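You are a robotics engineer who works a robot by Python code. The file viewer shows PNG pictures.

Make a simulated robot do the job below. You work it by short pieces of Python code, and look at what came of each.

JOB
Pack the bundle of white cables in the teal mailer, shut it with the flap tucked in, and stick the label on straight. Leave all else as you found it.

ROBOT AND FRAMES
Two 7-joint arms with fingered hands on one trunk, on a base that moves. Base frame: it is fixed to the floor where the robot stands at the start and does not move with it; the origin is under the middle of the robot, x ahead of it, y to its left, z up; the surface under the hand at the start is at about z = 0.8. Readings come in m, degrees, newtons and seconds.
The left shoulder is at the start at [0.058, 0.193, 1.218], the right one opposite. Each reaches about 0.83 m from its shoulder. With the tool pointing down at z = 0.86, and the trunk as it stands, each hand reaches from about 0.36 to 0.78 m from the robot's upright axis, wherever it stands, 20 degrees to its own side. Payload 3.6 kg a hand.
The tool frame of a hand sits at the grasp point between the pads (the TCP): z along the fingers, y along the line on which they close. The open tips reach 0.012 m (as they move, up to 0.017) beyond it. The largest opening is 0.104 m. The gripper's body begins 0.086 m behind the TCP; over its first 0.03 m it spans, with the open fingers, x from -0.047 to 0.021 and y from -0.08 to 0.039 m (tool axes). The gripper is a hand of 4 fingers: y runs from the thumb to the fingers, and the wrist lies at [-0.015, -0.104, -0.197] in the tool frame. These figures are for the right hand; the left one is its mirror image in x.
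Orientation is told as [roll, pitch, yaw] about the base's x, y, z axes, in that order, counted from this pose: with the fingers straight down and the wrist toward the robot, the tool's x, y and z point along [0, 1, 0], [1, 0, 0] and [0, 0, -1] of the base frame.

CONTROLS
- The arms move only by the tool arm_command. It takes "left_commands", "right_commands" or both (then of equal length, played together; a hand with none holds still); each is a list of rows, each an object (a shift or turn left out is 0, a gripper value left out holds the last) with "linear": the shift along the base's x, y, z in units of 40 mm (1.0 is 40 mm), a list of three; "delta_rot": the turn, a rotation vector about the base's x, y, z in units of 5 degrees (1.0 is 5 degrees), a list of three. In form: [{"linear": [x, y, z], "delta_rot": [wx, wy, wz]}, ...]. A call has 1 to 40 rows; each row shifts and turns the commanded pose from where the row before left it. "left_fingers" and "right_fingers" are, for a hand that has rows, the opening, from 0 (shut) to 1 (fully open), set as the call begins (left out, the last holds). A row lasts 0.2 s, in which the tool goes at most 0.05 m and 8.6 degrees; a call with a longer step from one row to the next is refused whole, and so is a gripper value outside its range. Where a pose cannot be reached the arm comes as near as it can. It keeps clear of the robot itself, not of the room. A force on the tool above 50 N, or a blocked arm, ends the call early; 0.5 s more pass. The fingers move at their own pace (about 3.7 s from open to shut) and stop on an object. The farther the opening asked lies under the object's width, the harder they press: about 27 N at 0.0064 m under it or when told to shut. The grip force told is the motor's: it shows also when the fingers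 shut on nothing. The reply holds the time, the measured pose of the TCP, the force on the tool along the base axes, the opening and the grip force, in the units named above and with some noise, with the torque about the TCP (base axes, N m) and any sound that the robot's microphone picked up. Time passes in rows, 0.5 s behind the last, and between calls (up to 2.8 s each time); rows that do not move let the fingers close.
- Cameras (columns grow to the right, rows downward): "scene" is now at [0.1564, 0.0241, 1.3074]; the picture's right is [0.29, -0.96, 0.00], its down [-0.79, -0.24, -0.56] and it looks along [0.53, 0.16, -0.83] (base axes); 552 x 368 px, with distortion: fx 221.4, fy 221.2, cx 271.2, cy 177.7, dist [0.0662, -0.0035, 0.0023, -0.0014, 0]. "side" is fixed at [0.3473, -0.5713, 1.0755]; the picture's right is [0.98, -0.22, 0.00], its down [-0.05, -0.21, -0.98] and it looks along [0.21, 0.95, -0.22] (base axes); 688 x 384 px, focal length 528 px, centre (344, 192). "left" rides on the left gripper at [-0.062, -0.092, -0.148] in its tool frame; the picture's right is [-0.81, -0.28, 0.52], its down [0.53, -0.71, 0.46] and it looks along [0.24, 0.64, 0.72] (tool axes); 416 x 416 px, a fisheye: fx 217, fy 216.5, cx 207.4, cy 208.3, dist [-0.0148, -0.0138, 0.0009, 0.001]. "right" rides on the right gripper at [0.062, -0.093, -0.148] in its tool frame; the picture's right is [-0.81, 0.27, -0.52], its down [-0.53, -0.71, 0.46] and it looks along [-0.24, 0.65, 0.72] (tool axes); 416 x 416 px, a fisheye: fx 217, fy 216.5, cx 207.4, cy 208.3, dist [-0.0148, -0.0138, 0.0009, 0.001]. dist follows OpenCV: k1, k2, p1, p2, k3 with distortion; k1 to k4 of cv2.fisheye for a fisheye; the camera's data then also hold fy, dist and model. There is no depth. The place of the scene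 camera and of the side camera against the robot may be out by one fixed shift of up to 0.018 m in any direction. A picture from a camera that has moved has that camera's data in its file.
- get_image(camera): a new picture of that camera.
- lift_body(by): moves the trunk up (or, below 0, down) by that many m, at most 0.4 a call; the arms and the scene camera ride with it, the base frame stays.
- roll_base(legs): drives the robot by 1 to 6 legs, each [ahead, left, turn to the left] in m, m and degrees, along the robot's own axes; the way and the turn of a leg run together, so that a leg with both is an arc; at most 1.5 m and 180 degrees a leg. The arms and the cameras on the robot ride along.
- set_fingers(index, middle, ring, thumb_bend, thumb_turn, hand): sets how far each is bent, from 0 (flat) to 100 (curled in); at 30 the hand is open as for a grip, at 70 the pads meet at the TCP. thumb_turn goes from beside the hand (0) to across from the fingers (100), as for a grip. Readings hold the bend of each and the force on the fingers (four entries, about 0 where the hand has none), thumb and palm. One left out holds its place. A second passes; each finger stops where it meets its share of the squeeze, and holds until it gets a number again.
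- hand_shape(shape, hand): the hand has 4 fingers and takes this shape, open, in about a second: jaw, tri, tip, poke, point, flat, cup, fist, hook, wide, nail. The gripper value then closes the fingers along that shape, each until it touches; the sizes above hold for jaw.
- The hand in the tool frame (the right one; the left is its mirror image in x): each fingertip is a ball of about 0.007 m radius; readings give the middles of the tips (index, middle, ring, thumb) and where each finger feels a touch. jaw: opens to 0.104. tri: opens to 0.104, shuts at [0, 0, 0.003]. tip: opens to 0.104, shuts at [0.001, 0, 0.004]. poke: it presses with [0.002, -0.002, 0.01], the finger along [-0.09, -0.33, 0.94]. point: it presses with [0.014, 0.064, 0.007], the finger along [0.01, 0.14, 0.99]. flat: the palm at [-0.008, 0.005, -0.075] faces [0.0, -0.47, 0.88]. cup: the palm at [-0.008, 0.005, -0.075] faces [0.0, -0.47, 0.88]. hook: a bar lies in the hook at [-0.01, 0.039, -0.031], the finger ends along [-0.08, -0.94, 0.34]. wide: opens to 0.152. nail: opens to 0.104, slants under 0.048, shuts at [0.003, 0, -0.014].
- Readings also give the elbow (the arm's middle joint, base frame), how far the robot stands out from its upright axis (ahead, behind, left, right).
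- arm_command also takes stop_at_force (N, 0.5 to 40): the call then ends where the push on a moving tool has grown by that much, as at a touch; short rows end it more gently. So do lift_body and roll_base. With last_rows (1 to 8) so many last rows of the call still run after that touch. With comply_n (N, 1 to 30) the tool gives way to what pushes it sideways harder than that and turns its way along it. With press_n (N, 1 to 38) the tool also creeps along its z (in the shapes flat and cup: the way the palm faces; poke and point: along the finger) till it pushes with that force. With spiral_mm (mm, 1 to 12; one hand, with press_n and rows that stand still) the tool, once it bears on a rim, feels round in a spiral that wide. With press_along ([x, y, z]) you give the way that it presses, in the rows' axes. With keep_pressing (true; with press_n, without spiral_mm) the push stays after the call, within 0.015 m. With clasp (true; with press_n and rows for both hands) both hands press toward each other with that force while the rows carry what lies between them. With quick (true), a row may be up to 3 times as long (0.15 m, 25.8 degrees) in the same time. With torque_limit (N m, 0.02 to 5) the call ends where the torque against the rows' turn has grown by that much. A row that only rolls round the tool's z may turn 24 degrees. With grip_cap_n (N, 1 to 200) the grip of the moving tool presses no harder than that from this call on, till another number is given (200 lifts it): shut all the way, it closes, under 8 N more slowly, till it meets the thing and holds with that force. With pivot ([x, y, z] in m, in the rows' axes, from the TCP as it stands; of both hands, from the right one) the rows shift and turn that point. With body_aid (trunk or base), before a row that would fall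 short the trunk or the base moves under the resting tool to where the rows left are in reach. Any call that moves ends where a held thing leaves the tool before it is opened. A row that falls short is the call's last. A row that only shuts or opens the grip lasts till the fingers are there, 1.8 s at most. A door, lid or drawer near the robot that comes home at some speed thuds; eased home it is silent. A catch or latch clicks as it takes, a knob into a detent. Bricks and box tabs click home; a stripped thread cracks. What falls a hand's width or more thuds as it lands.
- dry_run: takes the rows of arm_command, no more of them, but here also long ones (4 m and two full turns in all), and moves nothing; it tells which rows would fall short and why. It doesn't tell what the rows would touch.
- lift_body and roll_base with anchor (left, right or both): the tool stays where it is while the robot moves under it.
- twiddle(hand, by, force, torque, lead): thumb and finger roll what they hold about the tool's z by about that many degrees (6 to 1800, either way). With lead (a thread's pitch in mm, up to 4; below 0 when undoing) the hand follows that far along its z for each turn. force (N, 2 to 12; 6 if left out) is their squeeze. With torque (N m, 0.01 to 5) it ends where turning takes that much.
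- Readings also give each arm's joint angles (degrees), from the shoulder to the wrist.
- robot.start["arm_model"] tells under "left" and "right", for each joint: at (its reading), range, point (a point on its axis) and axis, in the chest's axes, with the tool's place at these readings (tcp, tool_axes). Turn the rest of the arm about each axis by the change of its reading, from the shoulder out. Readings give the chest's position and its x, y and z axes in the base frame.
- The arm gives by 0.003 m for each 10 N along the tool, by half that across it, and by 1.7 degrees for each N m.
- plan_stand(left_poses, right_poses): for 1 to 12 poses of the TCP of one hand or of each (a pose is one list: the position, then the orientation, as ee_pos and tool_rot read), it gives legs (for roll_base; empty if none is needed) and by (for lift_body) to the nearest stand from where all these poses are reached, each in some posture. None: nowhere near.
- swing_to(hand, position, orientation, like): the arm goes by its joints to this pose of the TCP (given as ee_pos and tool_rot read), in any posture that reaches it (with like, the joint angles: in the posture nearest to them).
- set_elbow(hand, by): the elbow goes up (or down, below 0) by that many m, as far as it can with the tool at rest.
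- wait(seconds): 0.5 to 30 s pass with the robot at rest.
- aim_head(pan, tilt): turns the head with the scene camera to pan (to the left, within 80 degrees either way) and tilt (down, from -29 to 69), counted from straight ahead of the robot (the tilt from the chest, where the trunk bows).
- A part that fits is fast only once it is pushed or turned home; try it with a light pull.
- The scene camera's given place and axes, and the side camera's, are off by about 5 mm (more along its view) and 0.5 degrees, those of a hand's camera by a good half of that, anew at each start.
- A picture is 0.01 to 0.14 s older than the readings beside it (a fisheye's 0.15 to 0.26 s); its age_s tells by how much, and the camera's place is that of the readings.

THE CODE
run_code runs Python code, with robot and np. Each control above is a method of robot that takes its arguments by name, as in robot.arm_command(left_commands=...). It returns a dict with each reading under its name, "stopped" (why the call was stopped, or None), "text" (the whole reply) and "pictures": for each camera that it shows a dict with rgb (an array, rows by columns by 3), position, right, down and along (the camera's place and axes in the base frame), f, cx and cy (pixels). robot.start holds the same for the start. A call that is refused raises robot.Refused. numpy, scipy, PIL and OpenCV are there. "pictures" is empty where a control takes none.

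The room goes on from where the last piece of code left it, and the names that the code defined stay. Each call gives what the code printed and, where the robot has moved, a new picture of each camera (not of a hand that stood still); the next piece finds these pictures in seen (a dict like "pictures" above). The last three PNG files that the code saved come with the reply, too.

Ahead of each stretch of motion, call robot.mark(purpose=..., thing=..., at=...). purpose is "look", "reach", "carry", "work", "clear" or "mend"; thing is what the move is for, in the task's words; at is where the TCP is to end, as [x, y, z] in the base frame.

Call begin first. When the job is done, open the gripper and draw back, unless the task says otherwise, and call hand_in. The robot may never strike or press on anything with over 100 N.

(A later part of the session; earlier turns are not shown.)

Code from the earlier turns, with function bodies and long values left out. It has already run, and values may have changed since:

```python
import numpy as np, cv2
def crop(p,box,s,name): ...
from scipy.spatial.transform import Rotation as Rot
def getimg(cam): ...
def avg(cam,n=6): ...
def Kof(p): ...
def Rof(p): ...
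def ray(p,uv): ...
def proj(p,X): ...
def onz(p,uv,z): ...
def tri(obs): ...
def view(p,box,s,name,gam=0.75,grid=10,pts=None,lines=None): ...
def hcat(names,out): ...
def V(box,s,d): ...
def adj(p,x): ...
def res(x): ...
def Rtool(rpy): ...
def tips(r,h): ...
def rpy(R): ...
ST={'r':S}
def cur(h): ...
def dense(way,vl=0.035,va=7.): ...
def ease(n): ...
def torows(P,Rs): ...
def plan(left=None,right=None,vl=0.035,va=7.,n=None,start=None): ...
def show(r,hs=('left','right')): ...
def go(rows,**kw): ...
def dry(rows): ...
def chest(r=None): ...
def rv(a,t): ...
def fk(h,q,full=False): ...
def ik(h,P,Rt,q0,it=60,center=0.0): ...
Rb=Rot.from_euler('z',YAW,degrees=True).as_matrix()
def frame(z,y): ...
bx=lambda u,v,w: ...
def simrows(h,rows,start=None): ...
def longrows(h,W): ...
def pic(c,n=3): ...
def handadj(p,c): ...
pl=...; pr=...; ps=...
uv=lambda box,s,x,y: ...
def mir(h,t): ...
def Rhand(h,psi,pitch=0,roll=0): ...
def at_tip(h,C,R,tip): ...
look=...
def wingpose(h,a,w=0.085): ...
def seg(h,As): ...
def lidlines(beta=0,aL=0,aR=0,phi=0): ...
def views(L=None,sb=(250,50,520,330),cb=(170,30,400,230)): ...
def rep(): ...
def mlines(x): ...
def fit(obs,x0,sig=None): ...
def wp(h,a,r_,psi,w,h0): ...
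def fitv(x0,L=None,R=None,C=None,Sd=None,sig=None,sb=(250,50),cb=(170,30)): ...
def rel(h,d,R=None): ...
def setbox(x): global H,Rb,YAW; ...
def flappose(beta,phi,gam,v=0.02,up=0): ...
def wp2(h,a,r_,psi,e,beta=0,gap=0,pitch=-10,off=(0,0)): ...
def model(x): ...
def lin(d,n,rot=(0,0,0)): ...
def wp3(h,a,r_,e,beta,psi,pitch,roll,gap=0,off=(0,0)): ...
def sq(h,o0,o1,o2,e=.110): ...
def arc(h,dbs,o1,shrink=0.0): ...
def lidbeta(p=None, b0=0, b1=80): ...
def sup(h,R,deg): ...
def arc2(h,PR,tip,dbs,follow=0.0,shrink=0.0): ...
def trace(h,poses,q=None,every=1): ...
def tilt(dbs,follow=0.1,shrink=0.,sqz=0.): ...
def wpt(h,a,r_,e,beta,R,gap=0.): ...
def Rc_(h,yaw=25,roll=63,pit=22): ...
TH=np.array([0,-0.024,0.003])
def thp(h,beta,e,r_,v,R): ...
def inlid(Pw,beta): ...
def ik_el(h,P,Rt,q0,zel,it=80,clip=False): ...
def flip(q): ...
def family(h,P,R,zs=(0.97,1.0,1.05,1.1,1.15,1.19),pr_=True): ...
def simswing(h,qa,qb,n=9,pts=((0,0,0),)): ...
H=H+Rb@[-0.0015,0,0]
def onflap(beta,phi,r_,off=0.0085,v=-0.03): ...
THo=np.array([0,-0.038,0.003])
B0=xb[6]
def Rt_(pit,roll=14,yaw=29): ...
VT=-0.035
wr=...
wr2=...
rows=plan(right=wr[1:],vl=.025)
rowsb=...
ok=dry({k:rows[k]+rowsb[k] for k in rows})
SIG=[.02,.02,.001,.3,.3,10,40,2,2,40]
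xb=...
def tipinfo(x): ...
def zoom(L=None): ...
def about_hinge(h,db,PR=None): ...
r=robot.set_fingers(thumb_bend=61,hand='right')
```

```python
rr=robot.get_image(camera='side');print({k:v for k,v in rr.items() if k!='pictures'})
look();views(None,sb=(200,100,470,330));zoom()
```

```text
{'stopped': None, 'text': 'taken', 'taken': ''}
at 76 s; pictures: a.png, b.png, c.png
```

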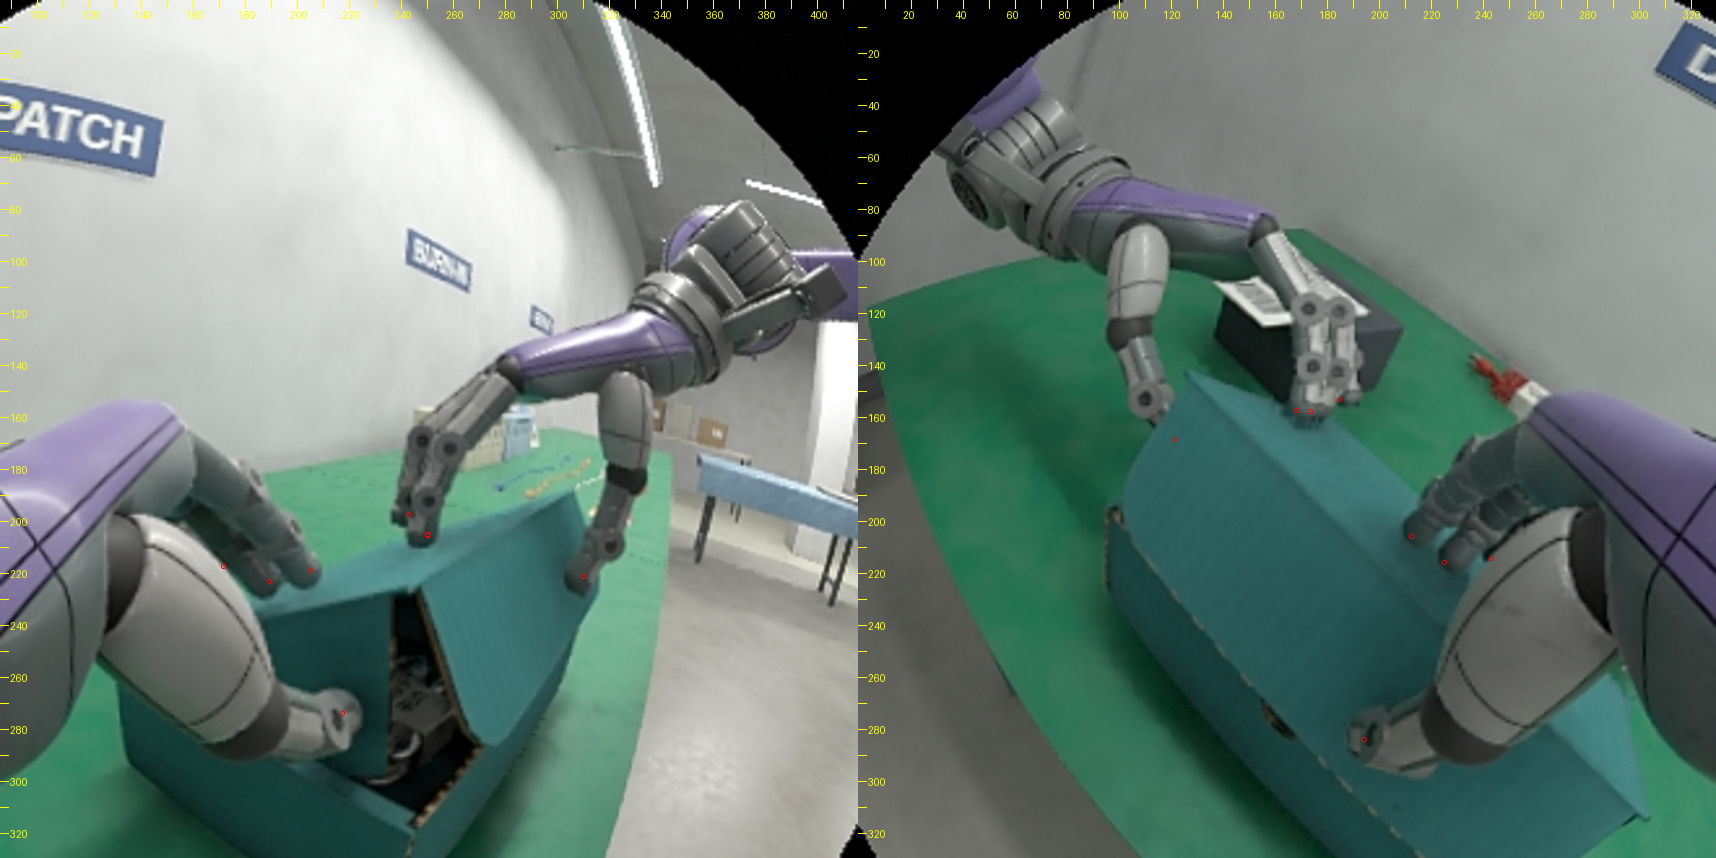

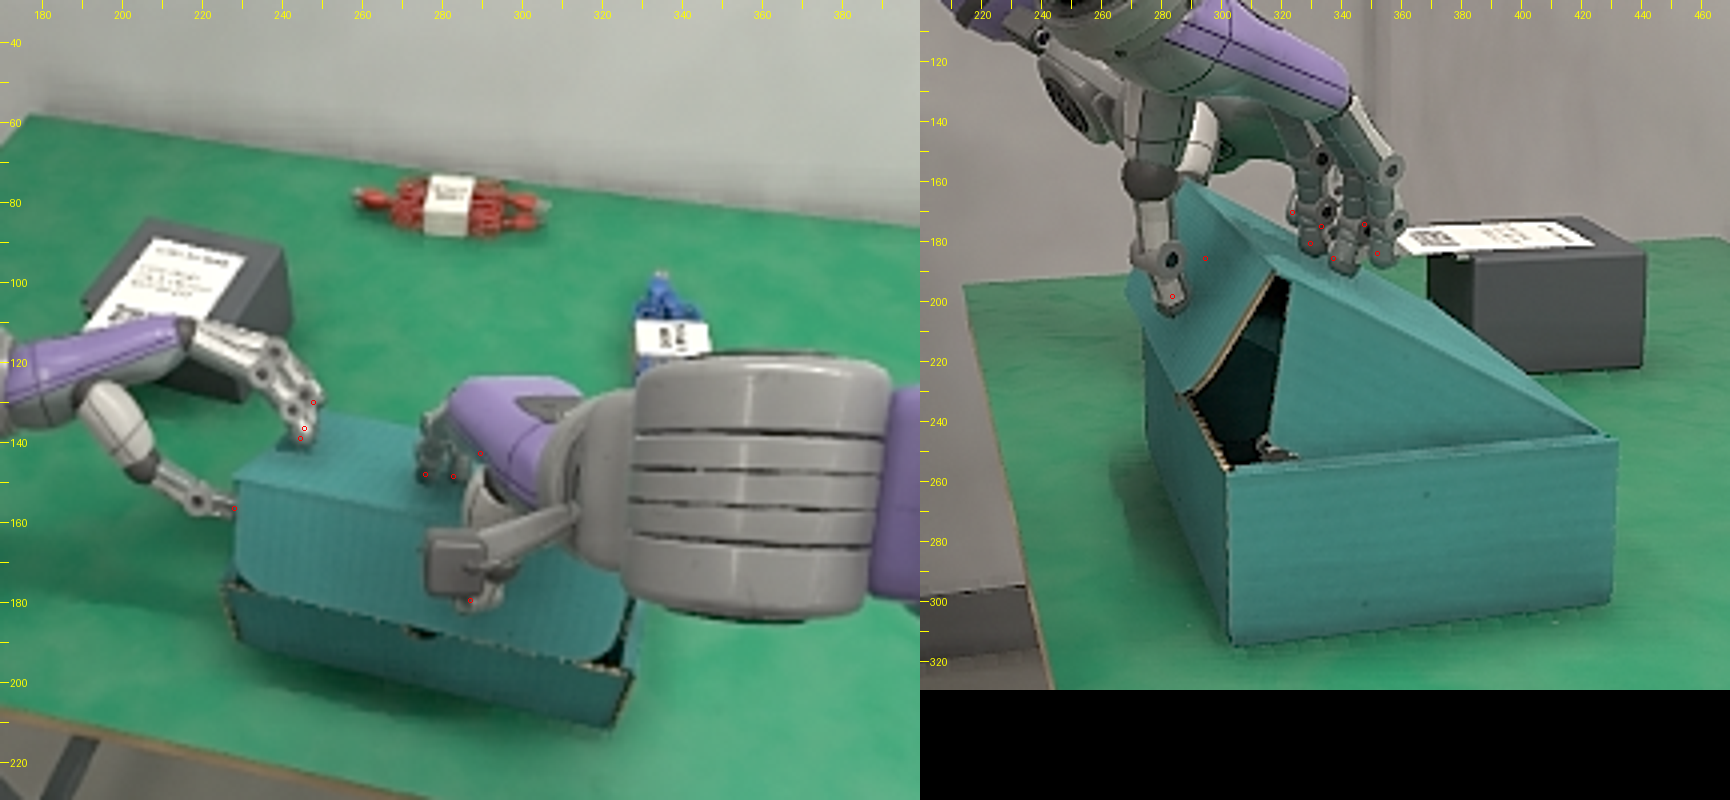

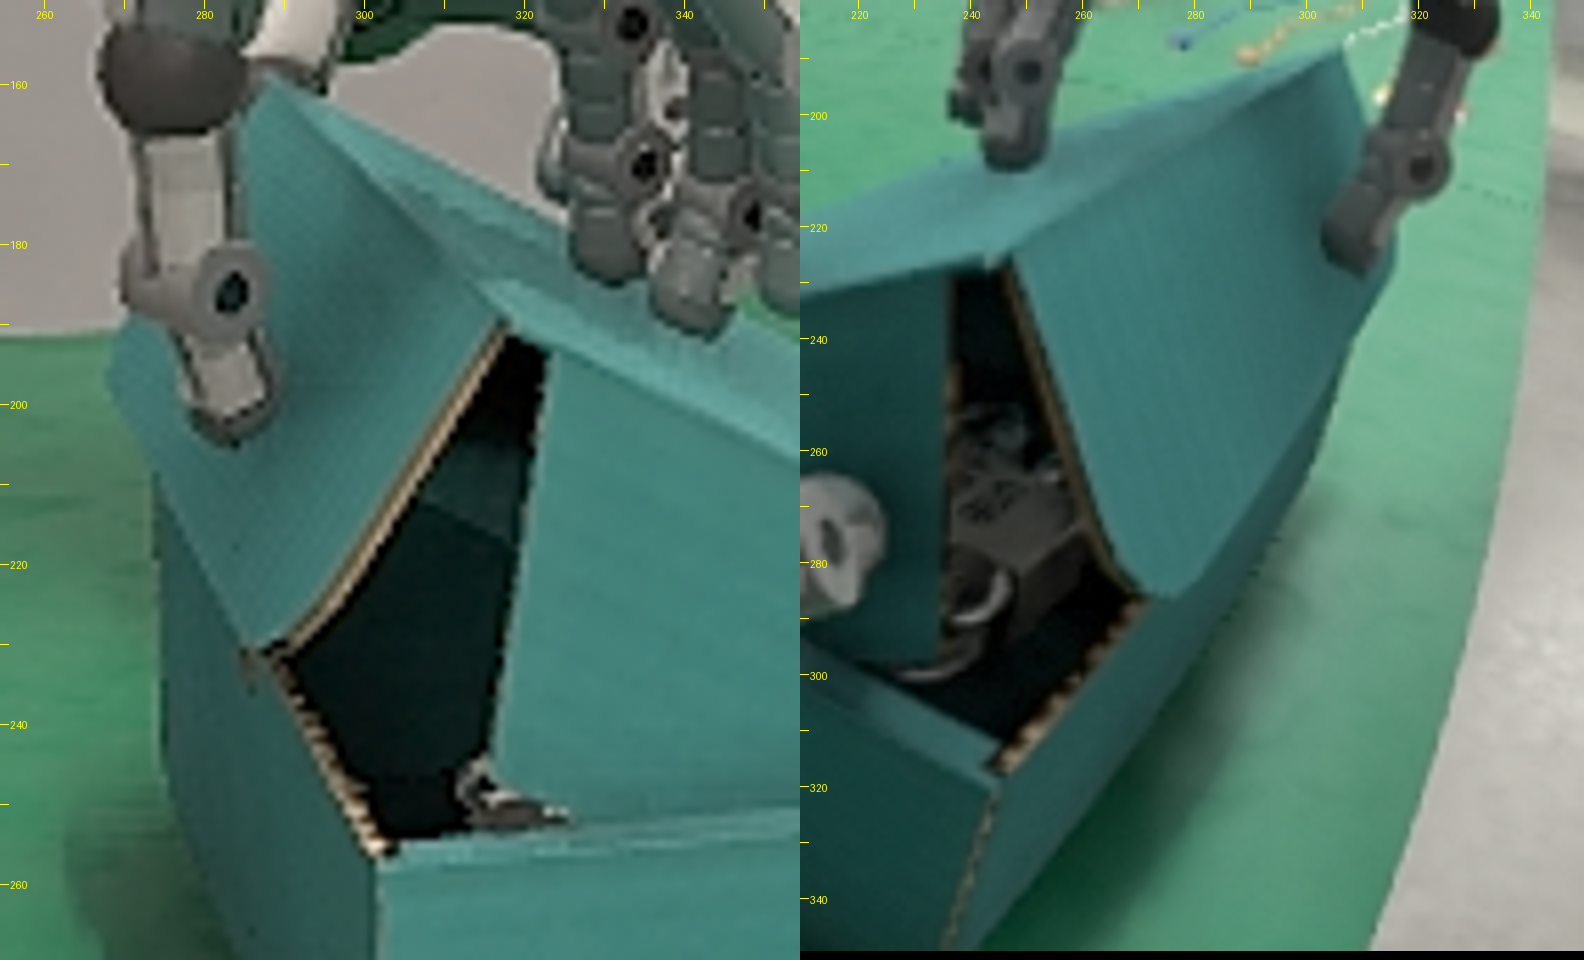

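```python
def fitz(x0,Sz=None,Lz=None,C=None,Sd=None,R=None,sig=SIG):
    obs=[]
    if Sz: obs.append((ps,V((255,150),8,Sz)))
    if Lz: obs.append((pl,V((210-800/5.6,180),5.6,Lz)))
    if C: obs.append((pc,V((170,30),4,C)))
    if R: obs.append((pr,V((-330,0),2.6,R)))
    if Sd: obs.append((ps,V((200-920/3,100),3,Sd)))
    return fit(obs,x0,sig)
xb=fitz(np.r_[xb[:6],60,90,90,86],Sz={'FRT':(378,864),'LTR':(508,320),'LTL':(266,73),'TR0-TR1':(400,495),'TR0-TR1-2':(345,575)},Lz={'FLT':(1000,785),'LTL':(992,258),'LTR':(1339,46),'TL0-TL1':(1060,420),'WL':(945,660)},
C={'FRB':(612,731),'FRT':(636,677),'FLT':(220,584),'FLB':(238,642)},Sd={'FRB':(1232,645),'BRT':(1619,440),'BRB':(1611,602)})
setbox(xb);rep();print(tipinfo(xb))
RS=Rc_('left',25,38,3)
wl=[at_tip('left',(-0.105,0.135,0.07),Rc_('left',25,56,24),TH),at_tip('left',(-0.02,0.11,0.06),Rc_('left',25,46,12),TH),at_tip('left',(0.024,0.025,0.03),RS,TH),at_tip('left',(0.028,-0.005,-0.016),RS,TH)]
rows=plan(left=wl,vl=.03);ok=dry(rows)
for P,R in simrows('left',rows): print([((P+R@np.array(t)-H)@Rb).round(3) for t in(TH,[-.006,.031,.004],[.028,.054,0],[-.07,-.1,-.16])],(P+R@[.015,-.104,-.197]).round(3))
print(onz(pc,uv((170,30),4,668,425),.81))
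if 'every row' in ok['text']:
    robot.mark(purpose='reach',thing='back wall of the teal mailer',at=list(map(float,wl[-1][0])))
    r=go(rows);show(r,['right']);print(r['right_fingertips']);rep();look();views(mlines(xb),sb=(200,100,470,330))
```

```text
fit [ 0.5725  0.1137  0.8708 -0.1565 -0.2092  2.4735 60.7013 89.4548 90.
 86.9517] rms 0.534710674231561
right tips in box [[-0.0893, 0.0132, 0.0566], [-0.0824, -0.0017, 0.0521], [-0.065, -0.0132, 0.0559], [-0.1591, -0.0289, 0.0458]]
left tips in box [[-0.0804, 0.0903, 0.0564], [-0.0646, 0.0942, 0.0479], [-0.0415, 0.0964, 0.0472], [-0.1199, 0.1206, 0.0291]]
[-0.1642  0.0227]
12 rows: left hand would fall short: row 10, 11, 12 (row 10: joint 1, 2 at its end (1 is at the shoulder); short by 0.009 m and 0.0 degrees; another posture of the arm reaches the last pose; with body_aid the robot looks for a place from which the rows are in reach)
left fingertips at the last pose, as now bent (base frame): [[0.65, 0.084, 0.86], [0.661, 0.094, 0.85], [0.683, 0.102, 0.844], [0.6, 0.111, 0.856]]
[array([-0.117,  0.125,  0.043]), array([-0.078,  0.097,  0.07 ]), array([-0.038,  0.104,  0.06 ]), array([-0.2  ,  0.255,  0.159])] [0.412 0.43  0.996]
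[array([-0.11 ,  0.134,  0.066]), array([-0.068,  0.106,  0.09 ]), array([-0.03 ,  0.116,  0.079]), array([-0.195,  0.257,  0.188])] [0.412 0.435 1.025]
[array([-0.094,  0.134,  0.07 ]), array([-0.051,  0.106,  0.092]), array([-0.014,  0.118,  0.08 ]), array([-0.179,  0.248,  0.2  ])] [0.426 0.43  1.038]
[array([-0.065,  0.127,  0.067]), array([-0.021,  0.099,  0.086]), array([0.016, 0.112, 0.073]), array([-0.146,  0.234,  0.206])] [0.456 0.419 1.046]
[array([-0.035,  0.117,  0.063]), array([0.011, 0.089, 0.079]), array([0.047, 0.103, 0.065]), array([-0.111,  0.217,  0.21 ])] [0.49  0.405 1.052]
[array([-0.014,  0.105,  0.058]), array([0.032, 0.077, 0.071]), array([0.068, 0.092, 0.056]), array([-0.086,  0.197,  0.212])] [0.514 0.389 1.055]
[array([0.002, 0.083, 0.052]), array([0.049, 0.055, 0.062]), array([0.084, 0.07 , 0.047]), array([-0.066,  0.17 ,  0.211])] [0.534 0.363 1.056]
[array([0.015, 0.055, 0.044]), array([0.062, 0.027, 0.052]), array([0.097, 0.043, 0.036]), array([-0.049,  0.136,  0.207])] [0.551 0.331 1.054]
[array([0.023, 0.03 , 0.033]), array([0.07 , 0.002, 0.039]), array([0.104, 0.018, 0.023]), array([-0.037,  0.105,  0.201])] [0.563 0.301 1.05 ]
[array([0.026, 0.012, 0.016]), array([ 0.074, -0.016,  0.021]), array([0.108, 0.001, 0.005]), array([-0.032,  0.085,  0.185])] [0.568 0.282 1.034]
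[array([ 0.028,  0.   , -0.005]), array([ 0.075, -0.028,  0.001]), array([ 0.109, -0.011, -0.015]), array([-0.031,  0.073,  0.164])] [0.57  0.27  1.014]
[array([ 0.028, -0.005, -0.016]), array([ 0.075, -0.033, -0.011]), array([ 0.109, -0.016, -0.027]), array([-0.031,  0.068,  0.153])] [0.571 0.265 1.002]
[ 0.687  -0.0111  0.81  ]
at 76 s; pictures: scene, side
```

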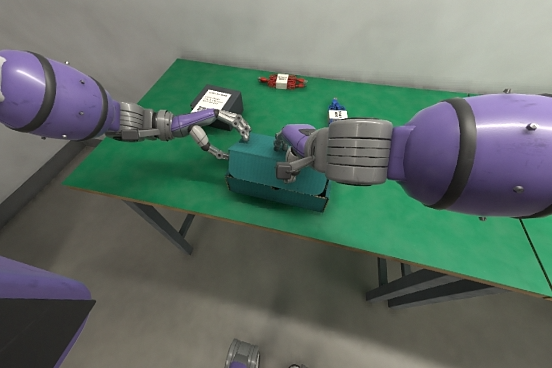

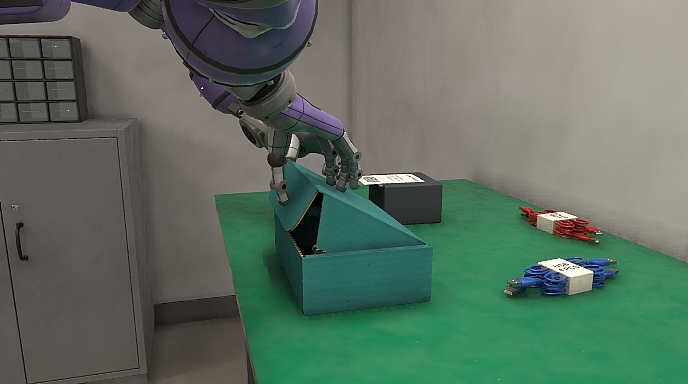

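```python
import inspect
look(); views(mlines(xb))
```

```text
at 76 s; pictures: a.png, b.png
```

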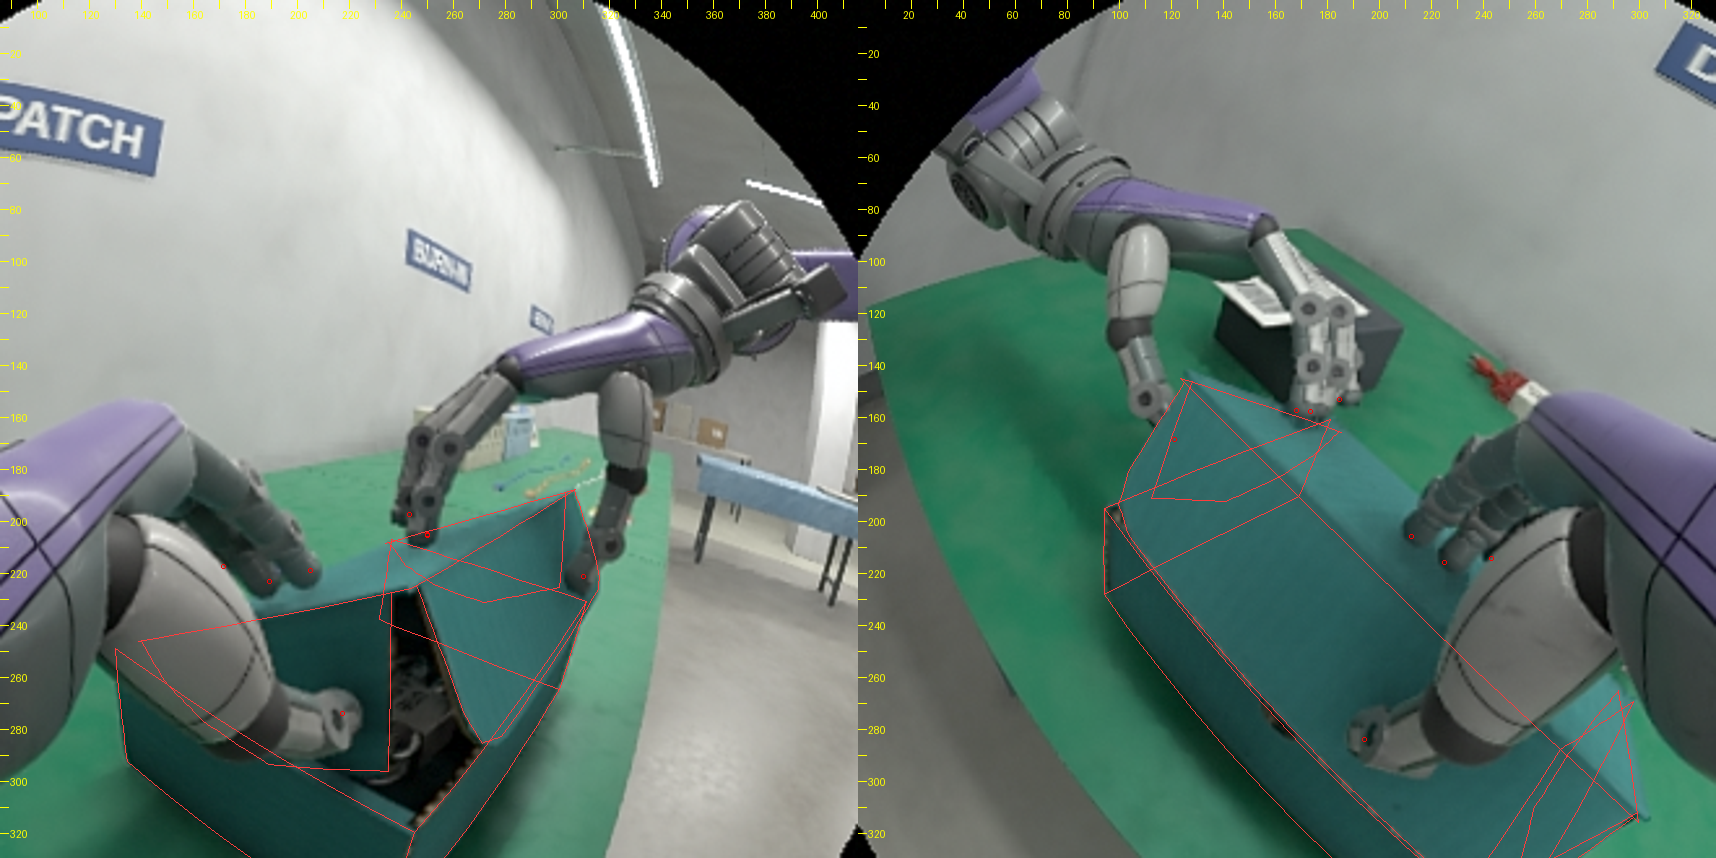

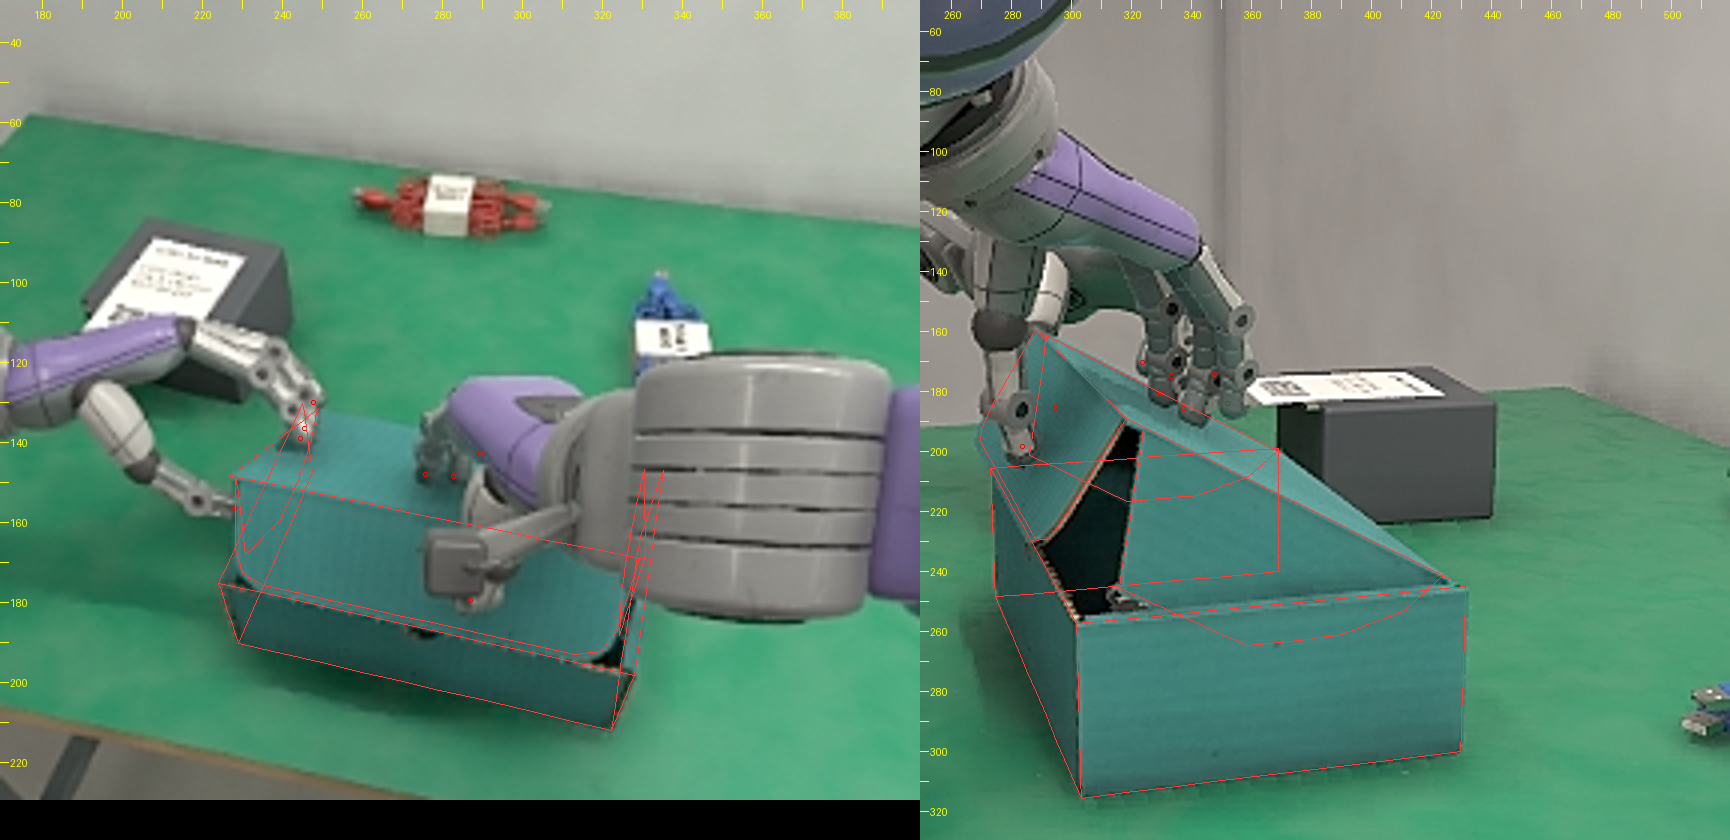

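```python
def Rlab(pit,yaw=0,flipped=False):
    c,s=np.cos(np.radians(pit)),np.sin(np.radians(pit))
    R=frame([c,0,-s],np.array([s,0,c])*(-1 if flipped else 1))
    return Rot.from_euler('z',yaw,degrees=True).as_matrix()@R
for nm,(P,R) in dict(stop=at_tip('left',(0.012,-0.005,-0.016),RS,TH),stop2=at_tip('left',(0.012,0.02,-0.016),Rc_('left',30,45,0),TH),lab=(np.array([.6,.372,.876]),Rlab(30)),labf=(np.array([.6,.372,.876]),Rlab(5,0,True)),put=(bx(-.12,0,.02),Rlab(25,2.5)),putf=(bx(-.12,0,.02),Rlab(15,2.5,True)),put90=(bx(-.075,0.045,.02),Rlab(25,-87.5))).items():
    print(nm,P.round(3),rpy(R).round(0),'wrist',(P+R@[.015,-.104,-.197]).round(3)); family('left',P,R,zs=(0.93,0.97,1.0,1.05,1.1,1.15,1.19))
```

```text
stop [0.607 0.102 0.859] [-37.  -3. -23.] wrist [0.555 0.264 1.002]
    1.0 [ 62.  18. -17.  61.  69. -66. -13.] [-111.   66.  167.]
    1.05 [ 73.  32. -53.  61.  98. -48. -10.] [-82.  48. 170.]
    1.1 [ 87.  37. -83.  61. 125. -36. -18.] [-55.  36. 162.]
    1.15 [ 102.   35. -114.   61.  164.  -28.  -38.] [-16.  28. 142.]
    1.19 [ 113.   28. -140.   61. -152.  -29.  -65.] [ 28.  29. 115.]
stop2 [0.606 0.125 0.857] [-45.   0. -28.] wrist [0.583 0.306 0.986]
    1.05 [ 74.  23. -36.  39.  98. -68. -26.] [-82.  68. 154.]
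    1.1 [ 89.  30. -87.  39. 147. -54. -36.] [-33.  54. 144.]
    1.15 [ 105.   23. -142.   39. -153.  -53.  -57.] [ 27.  53. 123.]
lab [0.6   0.372 0.876] [  0. -60.   0.] wrist [0.377 0.387 0.884]
    0.93 [  27.   21.   11.   79.  147.  -18. -127.] [-33.  18.  53.]
    0.97 [  27.   38.  -12.   79. -135.  -20.  174.] [45. 20. -6.]
    1.0 [  31.   47.  -27.   79. -111.  -29.  160.] [ 69.  29. -20.]
    1.05 [ 47.  57. -58.  79. -89. -44. 156.] [ 91.  44. -24.]
    1.1 [  75.   60. -101.   79.  -73.  -59.  159.] [107.  59. -21.]
    1.15 [ 102.   49. -150.   79.  -52.  -78.  169.] [128.  78. -11.]
labf [0.6   0.372 0.876] [  0.  85. 180.] wrist [0.413 0.357 0.997]
    0.93 [ 34.  16.  15.  95.  24. -62. 166.] [-156.   62.  -14.]
    0.97 [  32.   36.   -4.   95.   30.  -52. -172.] [-150.   52.    8.]
    1.0 [  34.   45.  -15.   95.   32.  -47. -161.] [-148.   47.   19.]
    1.05 [  43.   57.  -34.   95.   31.  -40. -144.] [-149.   40.   36.]
    1.1 [  60.   65.  -62.   95.   27.  -34. -125.] [-153.   34.   55.]
    1.15 [  89.   67.  -99.   95.   18.  -29. -102.] [-162.   29.   78.]
    1.19 [ 110.   62. -129.   95.    7.  -26.  -79.] [-173.   26.  101.]
put [0.453 0.109 0.891] [ -0. -65.   3.] wrist [0.23  0.114 0.88 ]
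    0.93 [ 12.  26. -41. 111. -98. -50. 106.] [ 82.  50. -74.]
    0.97 [ 38.  40. -75. 111. -81. -77. 106.] [ 99.  77. -74.]
    1.0 [ 56.  41. -96. 111. -73. -91. 110.] [107.  91. -70.]
    1.05 [  80.   33. -127.  111.  -57. -111.  119.] [123. 111. -61.]
    1.1 [  96.   16. -151.  111.  -32. -128.  139.] [148. 128. -41.]
putf [0.453 0.109 0.891] [   0.   75. -178.] wrist [0.29  0.086 1.042]
    0.93 [  33.   23.  -42.  130.   -5.  -94. -132.] [175.  94.  48.]
    0.97 [  46.   33.  -57.  130.    3.  -95. -115.] [-177.   95.   65.]
    1.0 [  56.   38.  -67.  130.    8.  -94. -106.] [-172.   94.   74.]
    1.05 [ 72.  41. -85. 130.  14. -91. -92.] [-166.   91.   88.]
    1.1 [  88.   40. -102.  130.   18.  -88.  -80.] [-162.   88.  100.]
    1.15 [ 102.   36. -117.  130.   22.  -83.  -68.] [-158.   83.  112.]
    1.19 [ 112.   31. -128.  130.   25.  -79.  -58.] [-155.   79.  122.]
put90 [0.496 0.155 0.891] [ -0. -65. -88.] wrist [0.501 0.378 0.88 ]
    1.0 [  59.   26.  -20.   37.  134. -101. -108.] [-46. 101.  72.]
    1.05 [  74.   36.  -84.   37. -173.  -94. -126.] [ 7. 94. 54.]
at 76 s; pictures: none, as the robot has not moved
```

```python
res=[]
for v in (0.0,0.025):
  for yaw,roll,pit in [(25,38,3),(25,30,3),(25,22,3),(35,25,0),(35,18,0),(45,15,0),(15,35,3),(15,30,0),(25,30,-8),(25,30,12)]:
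    Rq=Rc_('left',yaw,roll,pit)
    wl=[at_tip('left',(-0.105,0.135,0.07),Rc_('left',25,54,22),TH), at_tip('left',(-0.02,0.11,0.06),Rc_('left',(25+yaw)/2,(50+roll)/2,(18+pit)/2),TH), at_tip('left',(0.022,v+0.02,0.03),Rq,TH), at_tip('left',(0.024,v,-0.012),Rq,TH)]
    rows=plan(left=wl); t=robot.dry_run(**rows)['text']
    P,R=wl[-1]
    print(v,yaw,roll,pit,'wrist',((P+R@[.015,-.104,-.197]-H)@Rb).round(3),'cam',((P+R@[-.062,-.092,-.148]-H)@Rb).round(3),t[:260])
P,R=cur('right')
print('right hand: knuckle',((P+R@[.006,.045,-.065]-H)@Rb).round(3),'palm',((P+R@[.021,-.03,-.11]-H)@Rb).round(3),'wrist',((P+R@[-.015,-.104,-.197]-H)@Rb).round(3),'cam',((P+R@[.062,-.092,-.148]-H)@Rb).round(3))
```

```text
0.0 25 38 3 wrist [0.001 0.156 0.135] cam [-0.027  0.069  0.143] left hand would fall short: row 9, 10 (row 9: joint 1, 2 at its end (1 is at the shoulder); short by 0.02 m and 0.0 degrees; another posture of the arm reaches the last pose; with body_aid the robot looks for a place from which the rows are in reach)
left fing
0.0 25 30 3 wrist [-0.009  0.136  0.152] cam [-0.037  0.049  0.147] left hand would fall short: row 10 (row 10: joint 1, 2 at its end (1 is at the shoulder); short by 0.017 m and 0.0 degrees; another posture of the arm reaches the last pose; with body_aid the robot looks for a place from which the rows are in reach)
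left finge
0.0 25 22 3 wrist [-0.02   0.114  0.166] cam [-0.046  0.028  0.148] left hand would fall short: row 10 (row 10: joint 1, 2 at its end (1 is at the shoulder); short by 0.008 m and 0.0 degrees; another posture of the arm reaches the last pose; with body_aid the robot looks for a place from which the rows are in reach)
left finge
0.0 35 25 0 wrist [0.015 0.126 0.163] cam [-0.027  0.045  0.151] left hand would fall short: row 9, 10 (row 9: joint 1, 2 at its end (1 is at the shoulder); short by 0.029 m and 0.0 degrees; another posture of the arm reaches the last pose; with body_aid the robot looks for a place from which the rows are in reach)
left fin
0.0 35 18 0 wrist [0.002 0.108 0.174] cam [-0.039  0.029  0.151] left hand would fall short: row 9, 10 (row 9: joint 1, 2 at its end (1 is at the shoulder); short by 0.016 m and 0.0 degrees; another posture of the arm reaches the last pose; with body_aid the robot looks for a place from which the rows are in reach)
left fin
0.0 45 15 0 wrist [0.014 0.103 0.177] cam [-0.039  0.033  0.15 ] left hand would fall short: row 9, 10, 11 (row 9: joint 1, 2 at its end (1 is at the shoulder); short by 0.006 m and 1.0 degrees; another posture of the arm reaches the last pose; with body_aid the robot looks for a place from which the rows are in reach)
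left
0.0 15 35 3 wrist [-0.028  0.143  0.141] cam [-0.041  0.052  0.144] left hand would fall short: row 10 (row 10: joint 1, 2 at its end (1 is at the shoulder); short by 0.005 m and 0.0 degrees; another posture of the arm reaches the last pose; with body_aid the robot looks for a place from which the rows are in reach)
left finge
0.0 15 30 0 wrist [-0.024  0.13   0.154] cam [-0.036  0.039  0.15 ] left hand would fall short: row 10 (row 10: joint 1, 2 at its end (1 is at the shoulder); short by 0.005 m and 0.0 degrees; another posture of the arm reaches the last pose; with body_aid the robot looks for a place from which the rows are in reach)
left finge
0.0 25 30 -8 wrist [0.023 0.136 0.156] cam [-0.005  0.049  0.155] left hand would fall short: row 8, 9, 10 (row 8: joint 1, 2 at its end (1 is at the shoulder); short by 0.011 m and 1.0 degrees; another posture of the arm reaches the last pose; with body_aid the robot looks for a place from which the rows are in reach)
left 
0.0 25 30 12 wrist [-0.035  0.136  0.145] cam [-0.061  0.049  0.135] every row is in reach
left fingertips at the last pose, as now bent (base frame): [[0.644, 0.088, 0.871], [0.657, 0.099, 0.865], [0.68, 0.108, 0.864], [0.595, 0.115, 0.859]]
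0.025 25 38 3 wrist [0.001 0.181 0.135] cam [-0.027  0.094  0.143] left hand would fall short: row 9, 10 (row 9: joint 1, 2 at its end (1 is at the shoulder); short by 0.013 m and 0.0 degrees; another posture of the arm reaches the last pose; with body_aid the robot looks for a place from which the rows are in reach)
left fin
0.025 25 30 3 wrist [-0.009  0.161  0.152] cam [-0.037  0.074  0.147] left hand would fall short: row 10 (row 10: joint 1, 2 at its end (1 is at the shoulder); short by 0.007 m and 0.0 degrees; another posture of the arm reaches the last pose; with body_aid the robot looks for a place from which the rows are in reach)
left finge
0.025 25 22 3 wrist [-0.02   0.139  0.166] cam [-0.046  0.053  0.148] every row is in reach
left fingertips at the last pose, as now bent (base frame): [[0.645, 0.113, 0.862], [0.657, 0.125, 0.857], [0.679, 0.135, 0.855], [0.595, 0.14, 0.86]]
0.025 35 25 0 wrist [0.015 0.151 0.163] cam [-0.027  0.07   0.151] left hand would fall short: row 9, 10 (row 9: joint 1, 2 at its end (1 is at the shoulder); short by 0.018 m and 0.0 degrees; another posture of the arm reaches the last pose; with body_aid the robot looks for a place from which the rows are in reach)
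left fin
0.025 35 18 0 wrist [0.002 0.133 0.174] cam [-0.039  0.054  0.151] left hand would fall short: row 10 (row 10: joint 1, 2 at its end (1 is at the shoulder); short by 0.015 m and 0.0 degrees; another posture of the arm reaches the last pose; with body_aid the robot looks for a place from which the rows are in reach)
left finge
0.025 45 15 0 wrist [0.014 0.128 0.177] cam [-0.039  0.058  0.15 ] left hand would fall short: row 9, 10 (row 9: joint 1, 2 at its end (1 is at the shoulder); short by 0.018 m and 0.0 degrees; another posture of the arm reaches the last pose; with body_aid the robot looks for a place from which the rows are in reach)
left fin
0.025 15 35 3 wrist [-0.028  0.168  0.141] cam [-0.041  0.077  0.144] every row is in reach
left fingertips at the last pose, as now bent (base frame): [[0.649, 0.122, 0.864], [0.658, 0.134, 0.855], [0.678, 0.146, 0.849], [0.595, 0.14, 0.86]]
0.025 15 30 0 wrist [-0.024  0.155  0.154] cam [-0.036  0.064  0.15 ] every row is in reach
left fingertips at the last pose, as now bent (base frame): [[0.649, 0.122, 0.861], [0.658, 0.135, 0.852], [0.678, 0.147, 0.847], [0.594, 0.14, 0.86]]
0.025 25 30 -8 wrist [0.023 0.161 0.156] cam [-0.005  0.074  0.155] left hand would fall short: row 8, 9, 10 (row 8: joint 1, 2 at its end (1 is at the shoulder); short by 0.005 m and 1.0 degrees; another posture of the arm reaches the last pose; with body_aid the robot looks for a place from which the rows are in reach)
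left 
0.025 25 30 12 wrist [-0.035  0.161  0.145] cam [-0.061  0.074  0.135] every row is in reach
left fingertips at the last pose, as now bent (base frame): [[0.643, 0.113, 0.871], [0.656, 0.124, 0.865], [0.679, 0.133, 0.865], [0.594, 0.14, 0.859]]
right hand: knuckle [-0.096 -0.003  0.123] palm [-0.171 -0.031  0.16 ] wrist [-0.225 -0.113  0.23 ] cam [-0.246 -0.03   0.197]
at 76 s; pictures: scene, side
```

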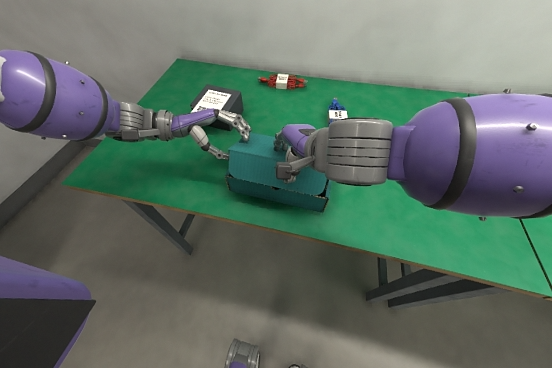

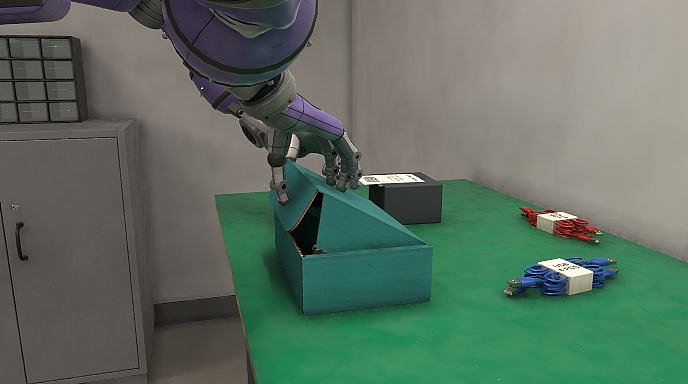

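```python
RS=Rc_('left',14,35,5)
wl=[at_tip('left',(-0.105,0.14,0.068),Rc_('left',25,56,22),TH), at_tip('left',(-0.025,0.11,0.062),Rc_('left',20,45,13),TH), at_tip('left',(0.024,0.035,0.022),RS,TH)]
for v in (0.01,0.018,0.025):
    print(v,robot.dry_run(**plan(left=wl+[at_tip('left',(0.024,v,-0.022),RS,TH)]))['text'][:120])
rows=plan(left=wl); d=dry(rows)
for P,R in simrows('left',rows):
    T=P+np.array(ST['r']['left_fingertips'])@R.T
    print([inlid(t,60.7).tolist() for t in T[[0,3]]])
if 'every row' in d['text']:
    robot.mark(purpose='reach',thing='teal mailer',at=list(map(float,at_tip('left',(0.021,0.015,-0.022),RS,TH)[0])))
    r=go(rows); rep(); print(r['right_fingertips'],r['right_finger forces'],r['right_contact_force'])
    look(); views(mlines(xb),sb=(200,100,470,330))
```

```text
0.01 left hand would fall short: row 10 (row 10: joint 1, 2 at its end (1 is at the shoulder); short by 0.004 m and 0.0 degre
0.018 every row is in reach
left fingertips at the last pose, as now bent (base frame): [[0.649, 0.116, 0.856], [0.658, 0.128,
0.025 every row is in reach
left fingertips at the last pose, as now bent (base frame): [[0.648, 0.123, 0.856], [0.658, 0.135,
9 rows: every row is in reach
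left fingertips at the last pose, as now bent (base frame): [[0.648, 0.133, 0.9], [0.658, 0.145, 0.891], [0.678, 0.158, 0.886], [0.594, 0.15, 0.893]]
[[0.1013, 0.0996, -0.0231], [0.1243, 0.1295, 0.0195]]
[[0.1013, 0.1123, -0.0451], [0.128, 0.1409, -0.0039]]
[[0.0819, 0.1105, -0.055], [0.1121, 0.1378, -0.0154]]
[[0.049, 0.1004, -0.068], [0.0822, 0.1264, -0.0299]]
[[0.0188, 0.0874, -0.0778], [0.0548, 0.1119, -0.0412]]
[[-0.0041, 0.0713, -0.0796], [0.0343, 0.0943, -0.0446]]
[[-0.0269, 0.0491, -0.075], [0.0137, 0.0705, -0.0415]]
[[-0.0438, 0.028, -0.0673], [-0.0014, 0.048, -0.0352]]
[[-0.0514, 0.0166, -0.0624], [-0.0082, 0.0359, -0.0308]]
t 78.4 stopped None
left ee_pos=[0.6182, 0.1442, 0.8977] tool_rot=[-33.9, -5.0, -11.6] contact_force=[0.1, 0.3, -0.5] width=0.0419 gripper_force=0.0 finger forces=[0.1, 0.1, 0.0, 0.0, 0.0, 0.0] joint angles=[-56.0, 147.2, 30.5, 75.3, 53.7, 18.7, 96.8]
right_touch [[0.007, 0.0443, 0.0092], [-0.0102, 0.0492, 0.0116], None, [-0.0097, -0.025, 0.0072]]
left joints allow a turn about the tool's z of [20.0, -10.0]
right tips in box [[-0.0899, 0.013, 0.0563], [-0.0826, -0.0031, 0.0522], [-0.0646, -0.0134, 0.0562], [-0.1536, -0.0324, 0.0451]]
left tips in box [[0.0749, 0.0142, 0.0295], [0.0855, 0.0262, 0.0204], [0.1056, 0.0372, 0.0164], [0.0218, 0.0335, 0.023]]
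[[0.0063, 0.049, 0.0041], [-0.0118, 0.0482, 0.005], [-0.0282, 0.0604, -0.0005], [-0.0074, -0.0288, 0.0032]] [1.0, 2.2, 0.0, 0.0, 2.3, 0.0] [-0.8, 0.5, 3.2]
at 78 s; pictures: scene, left, side, a.png, b.png
```

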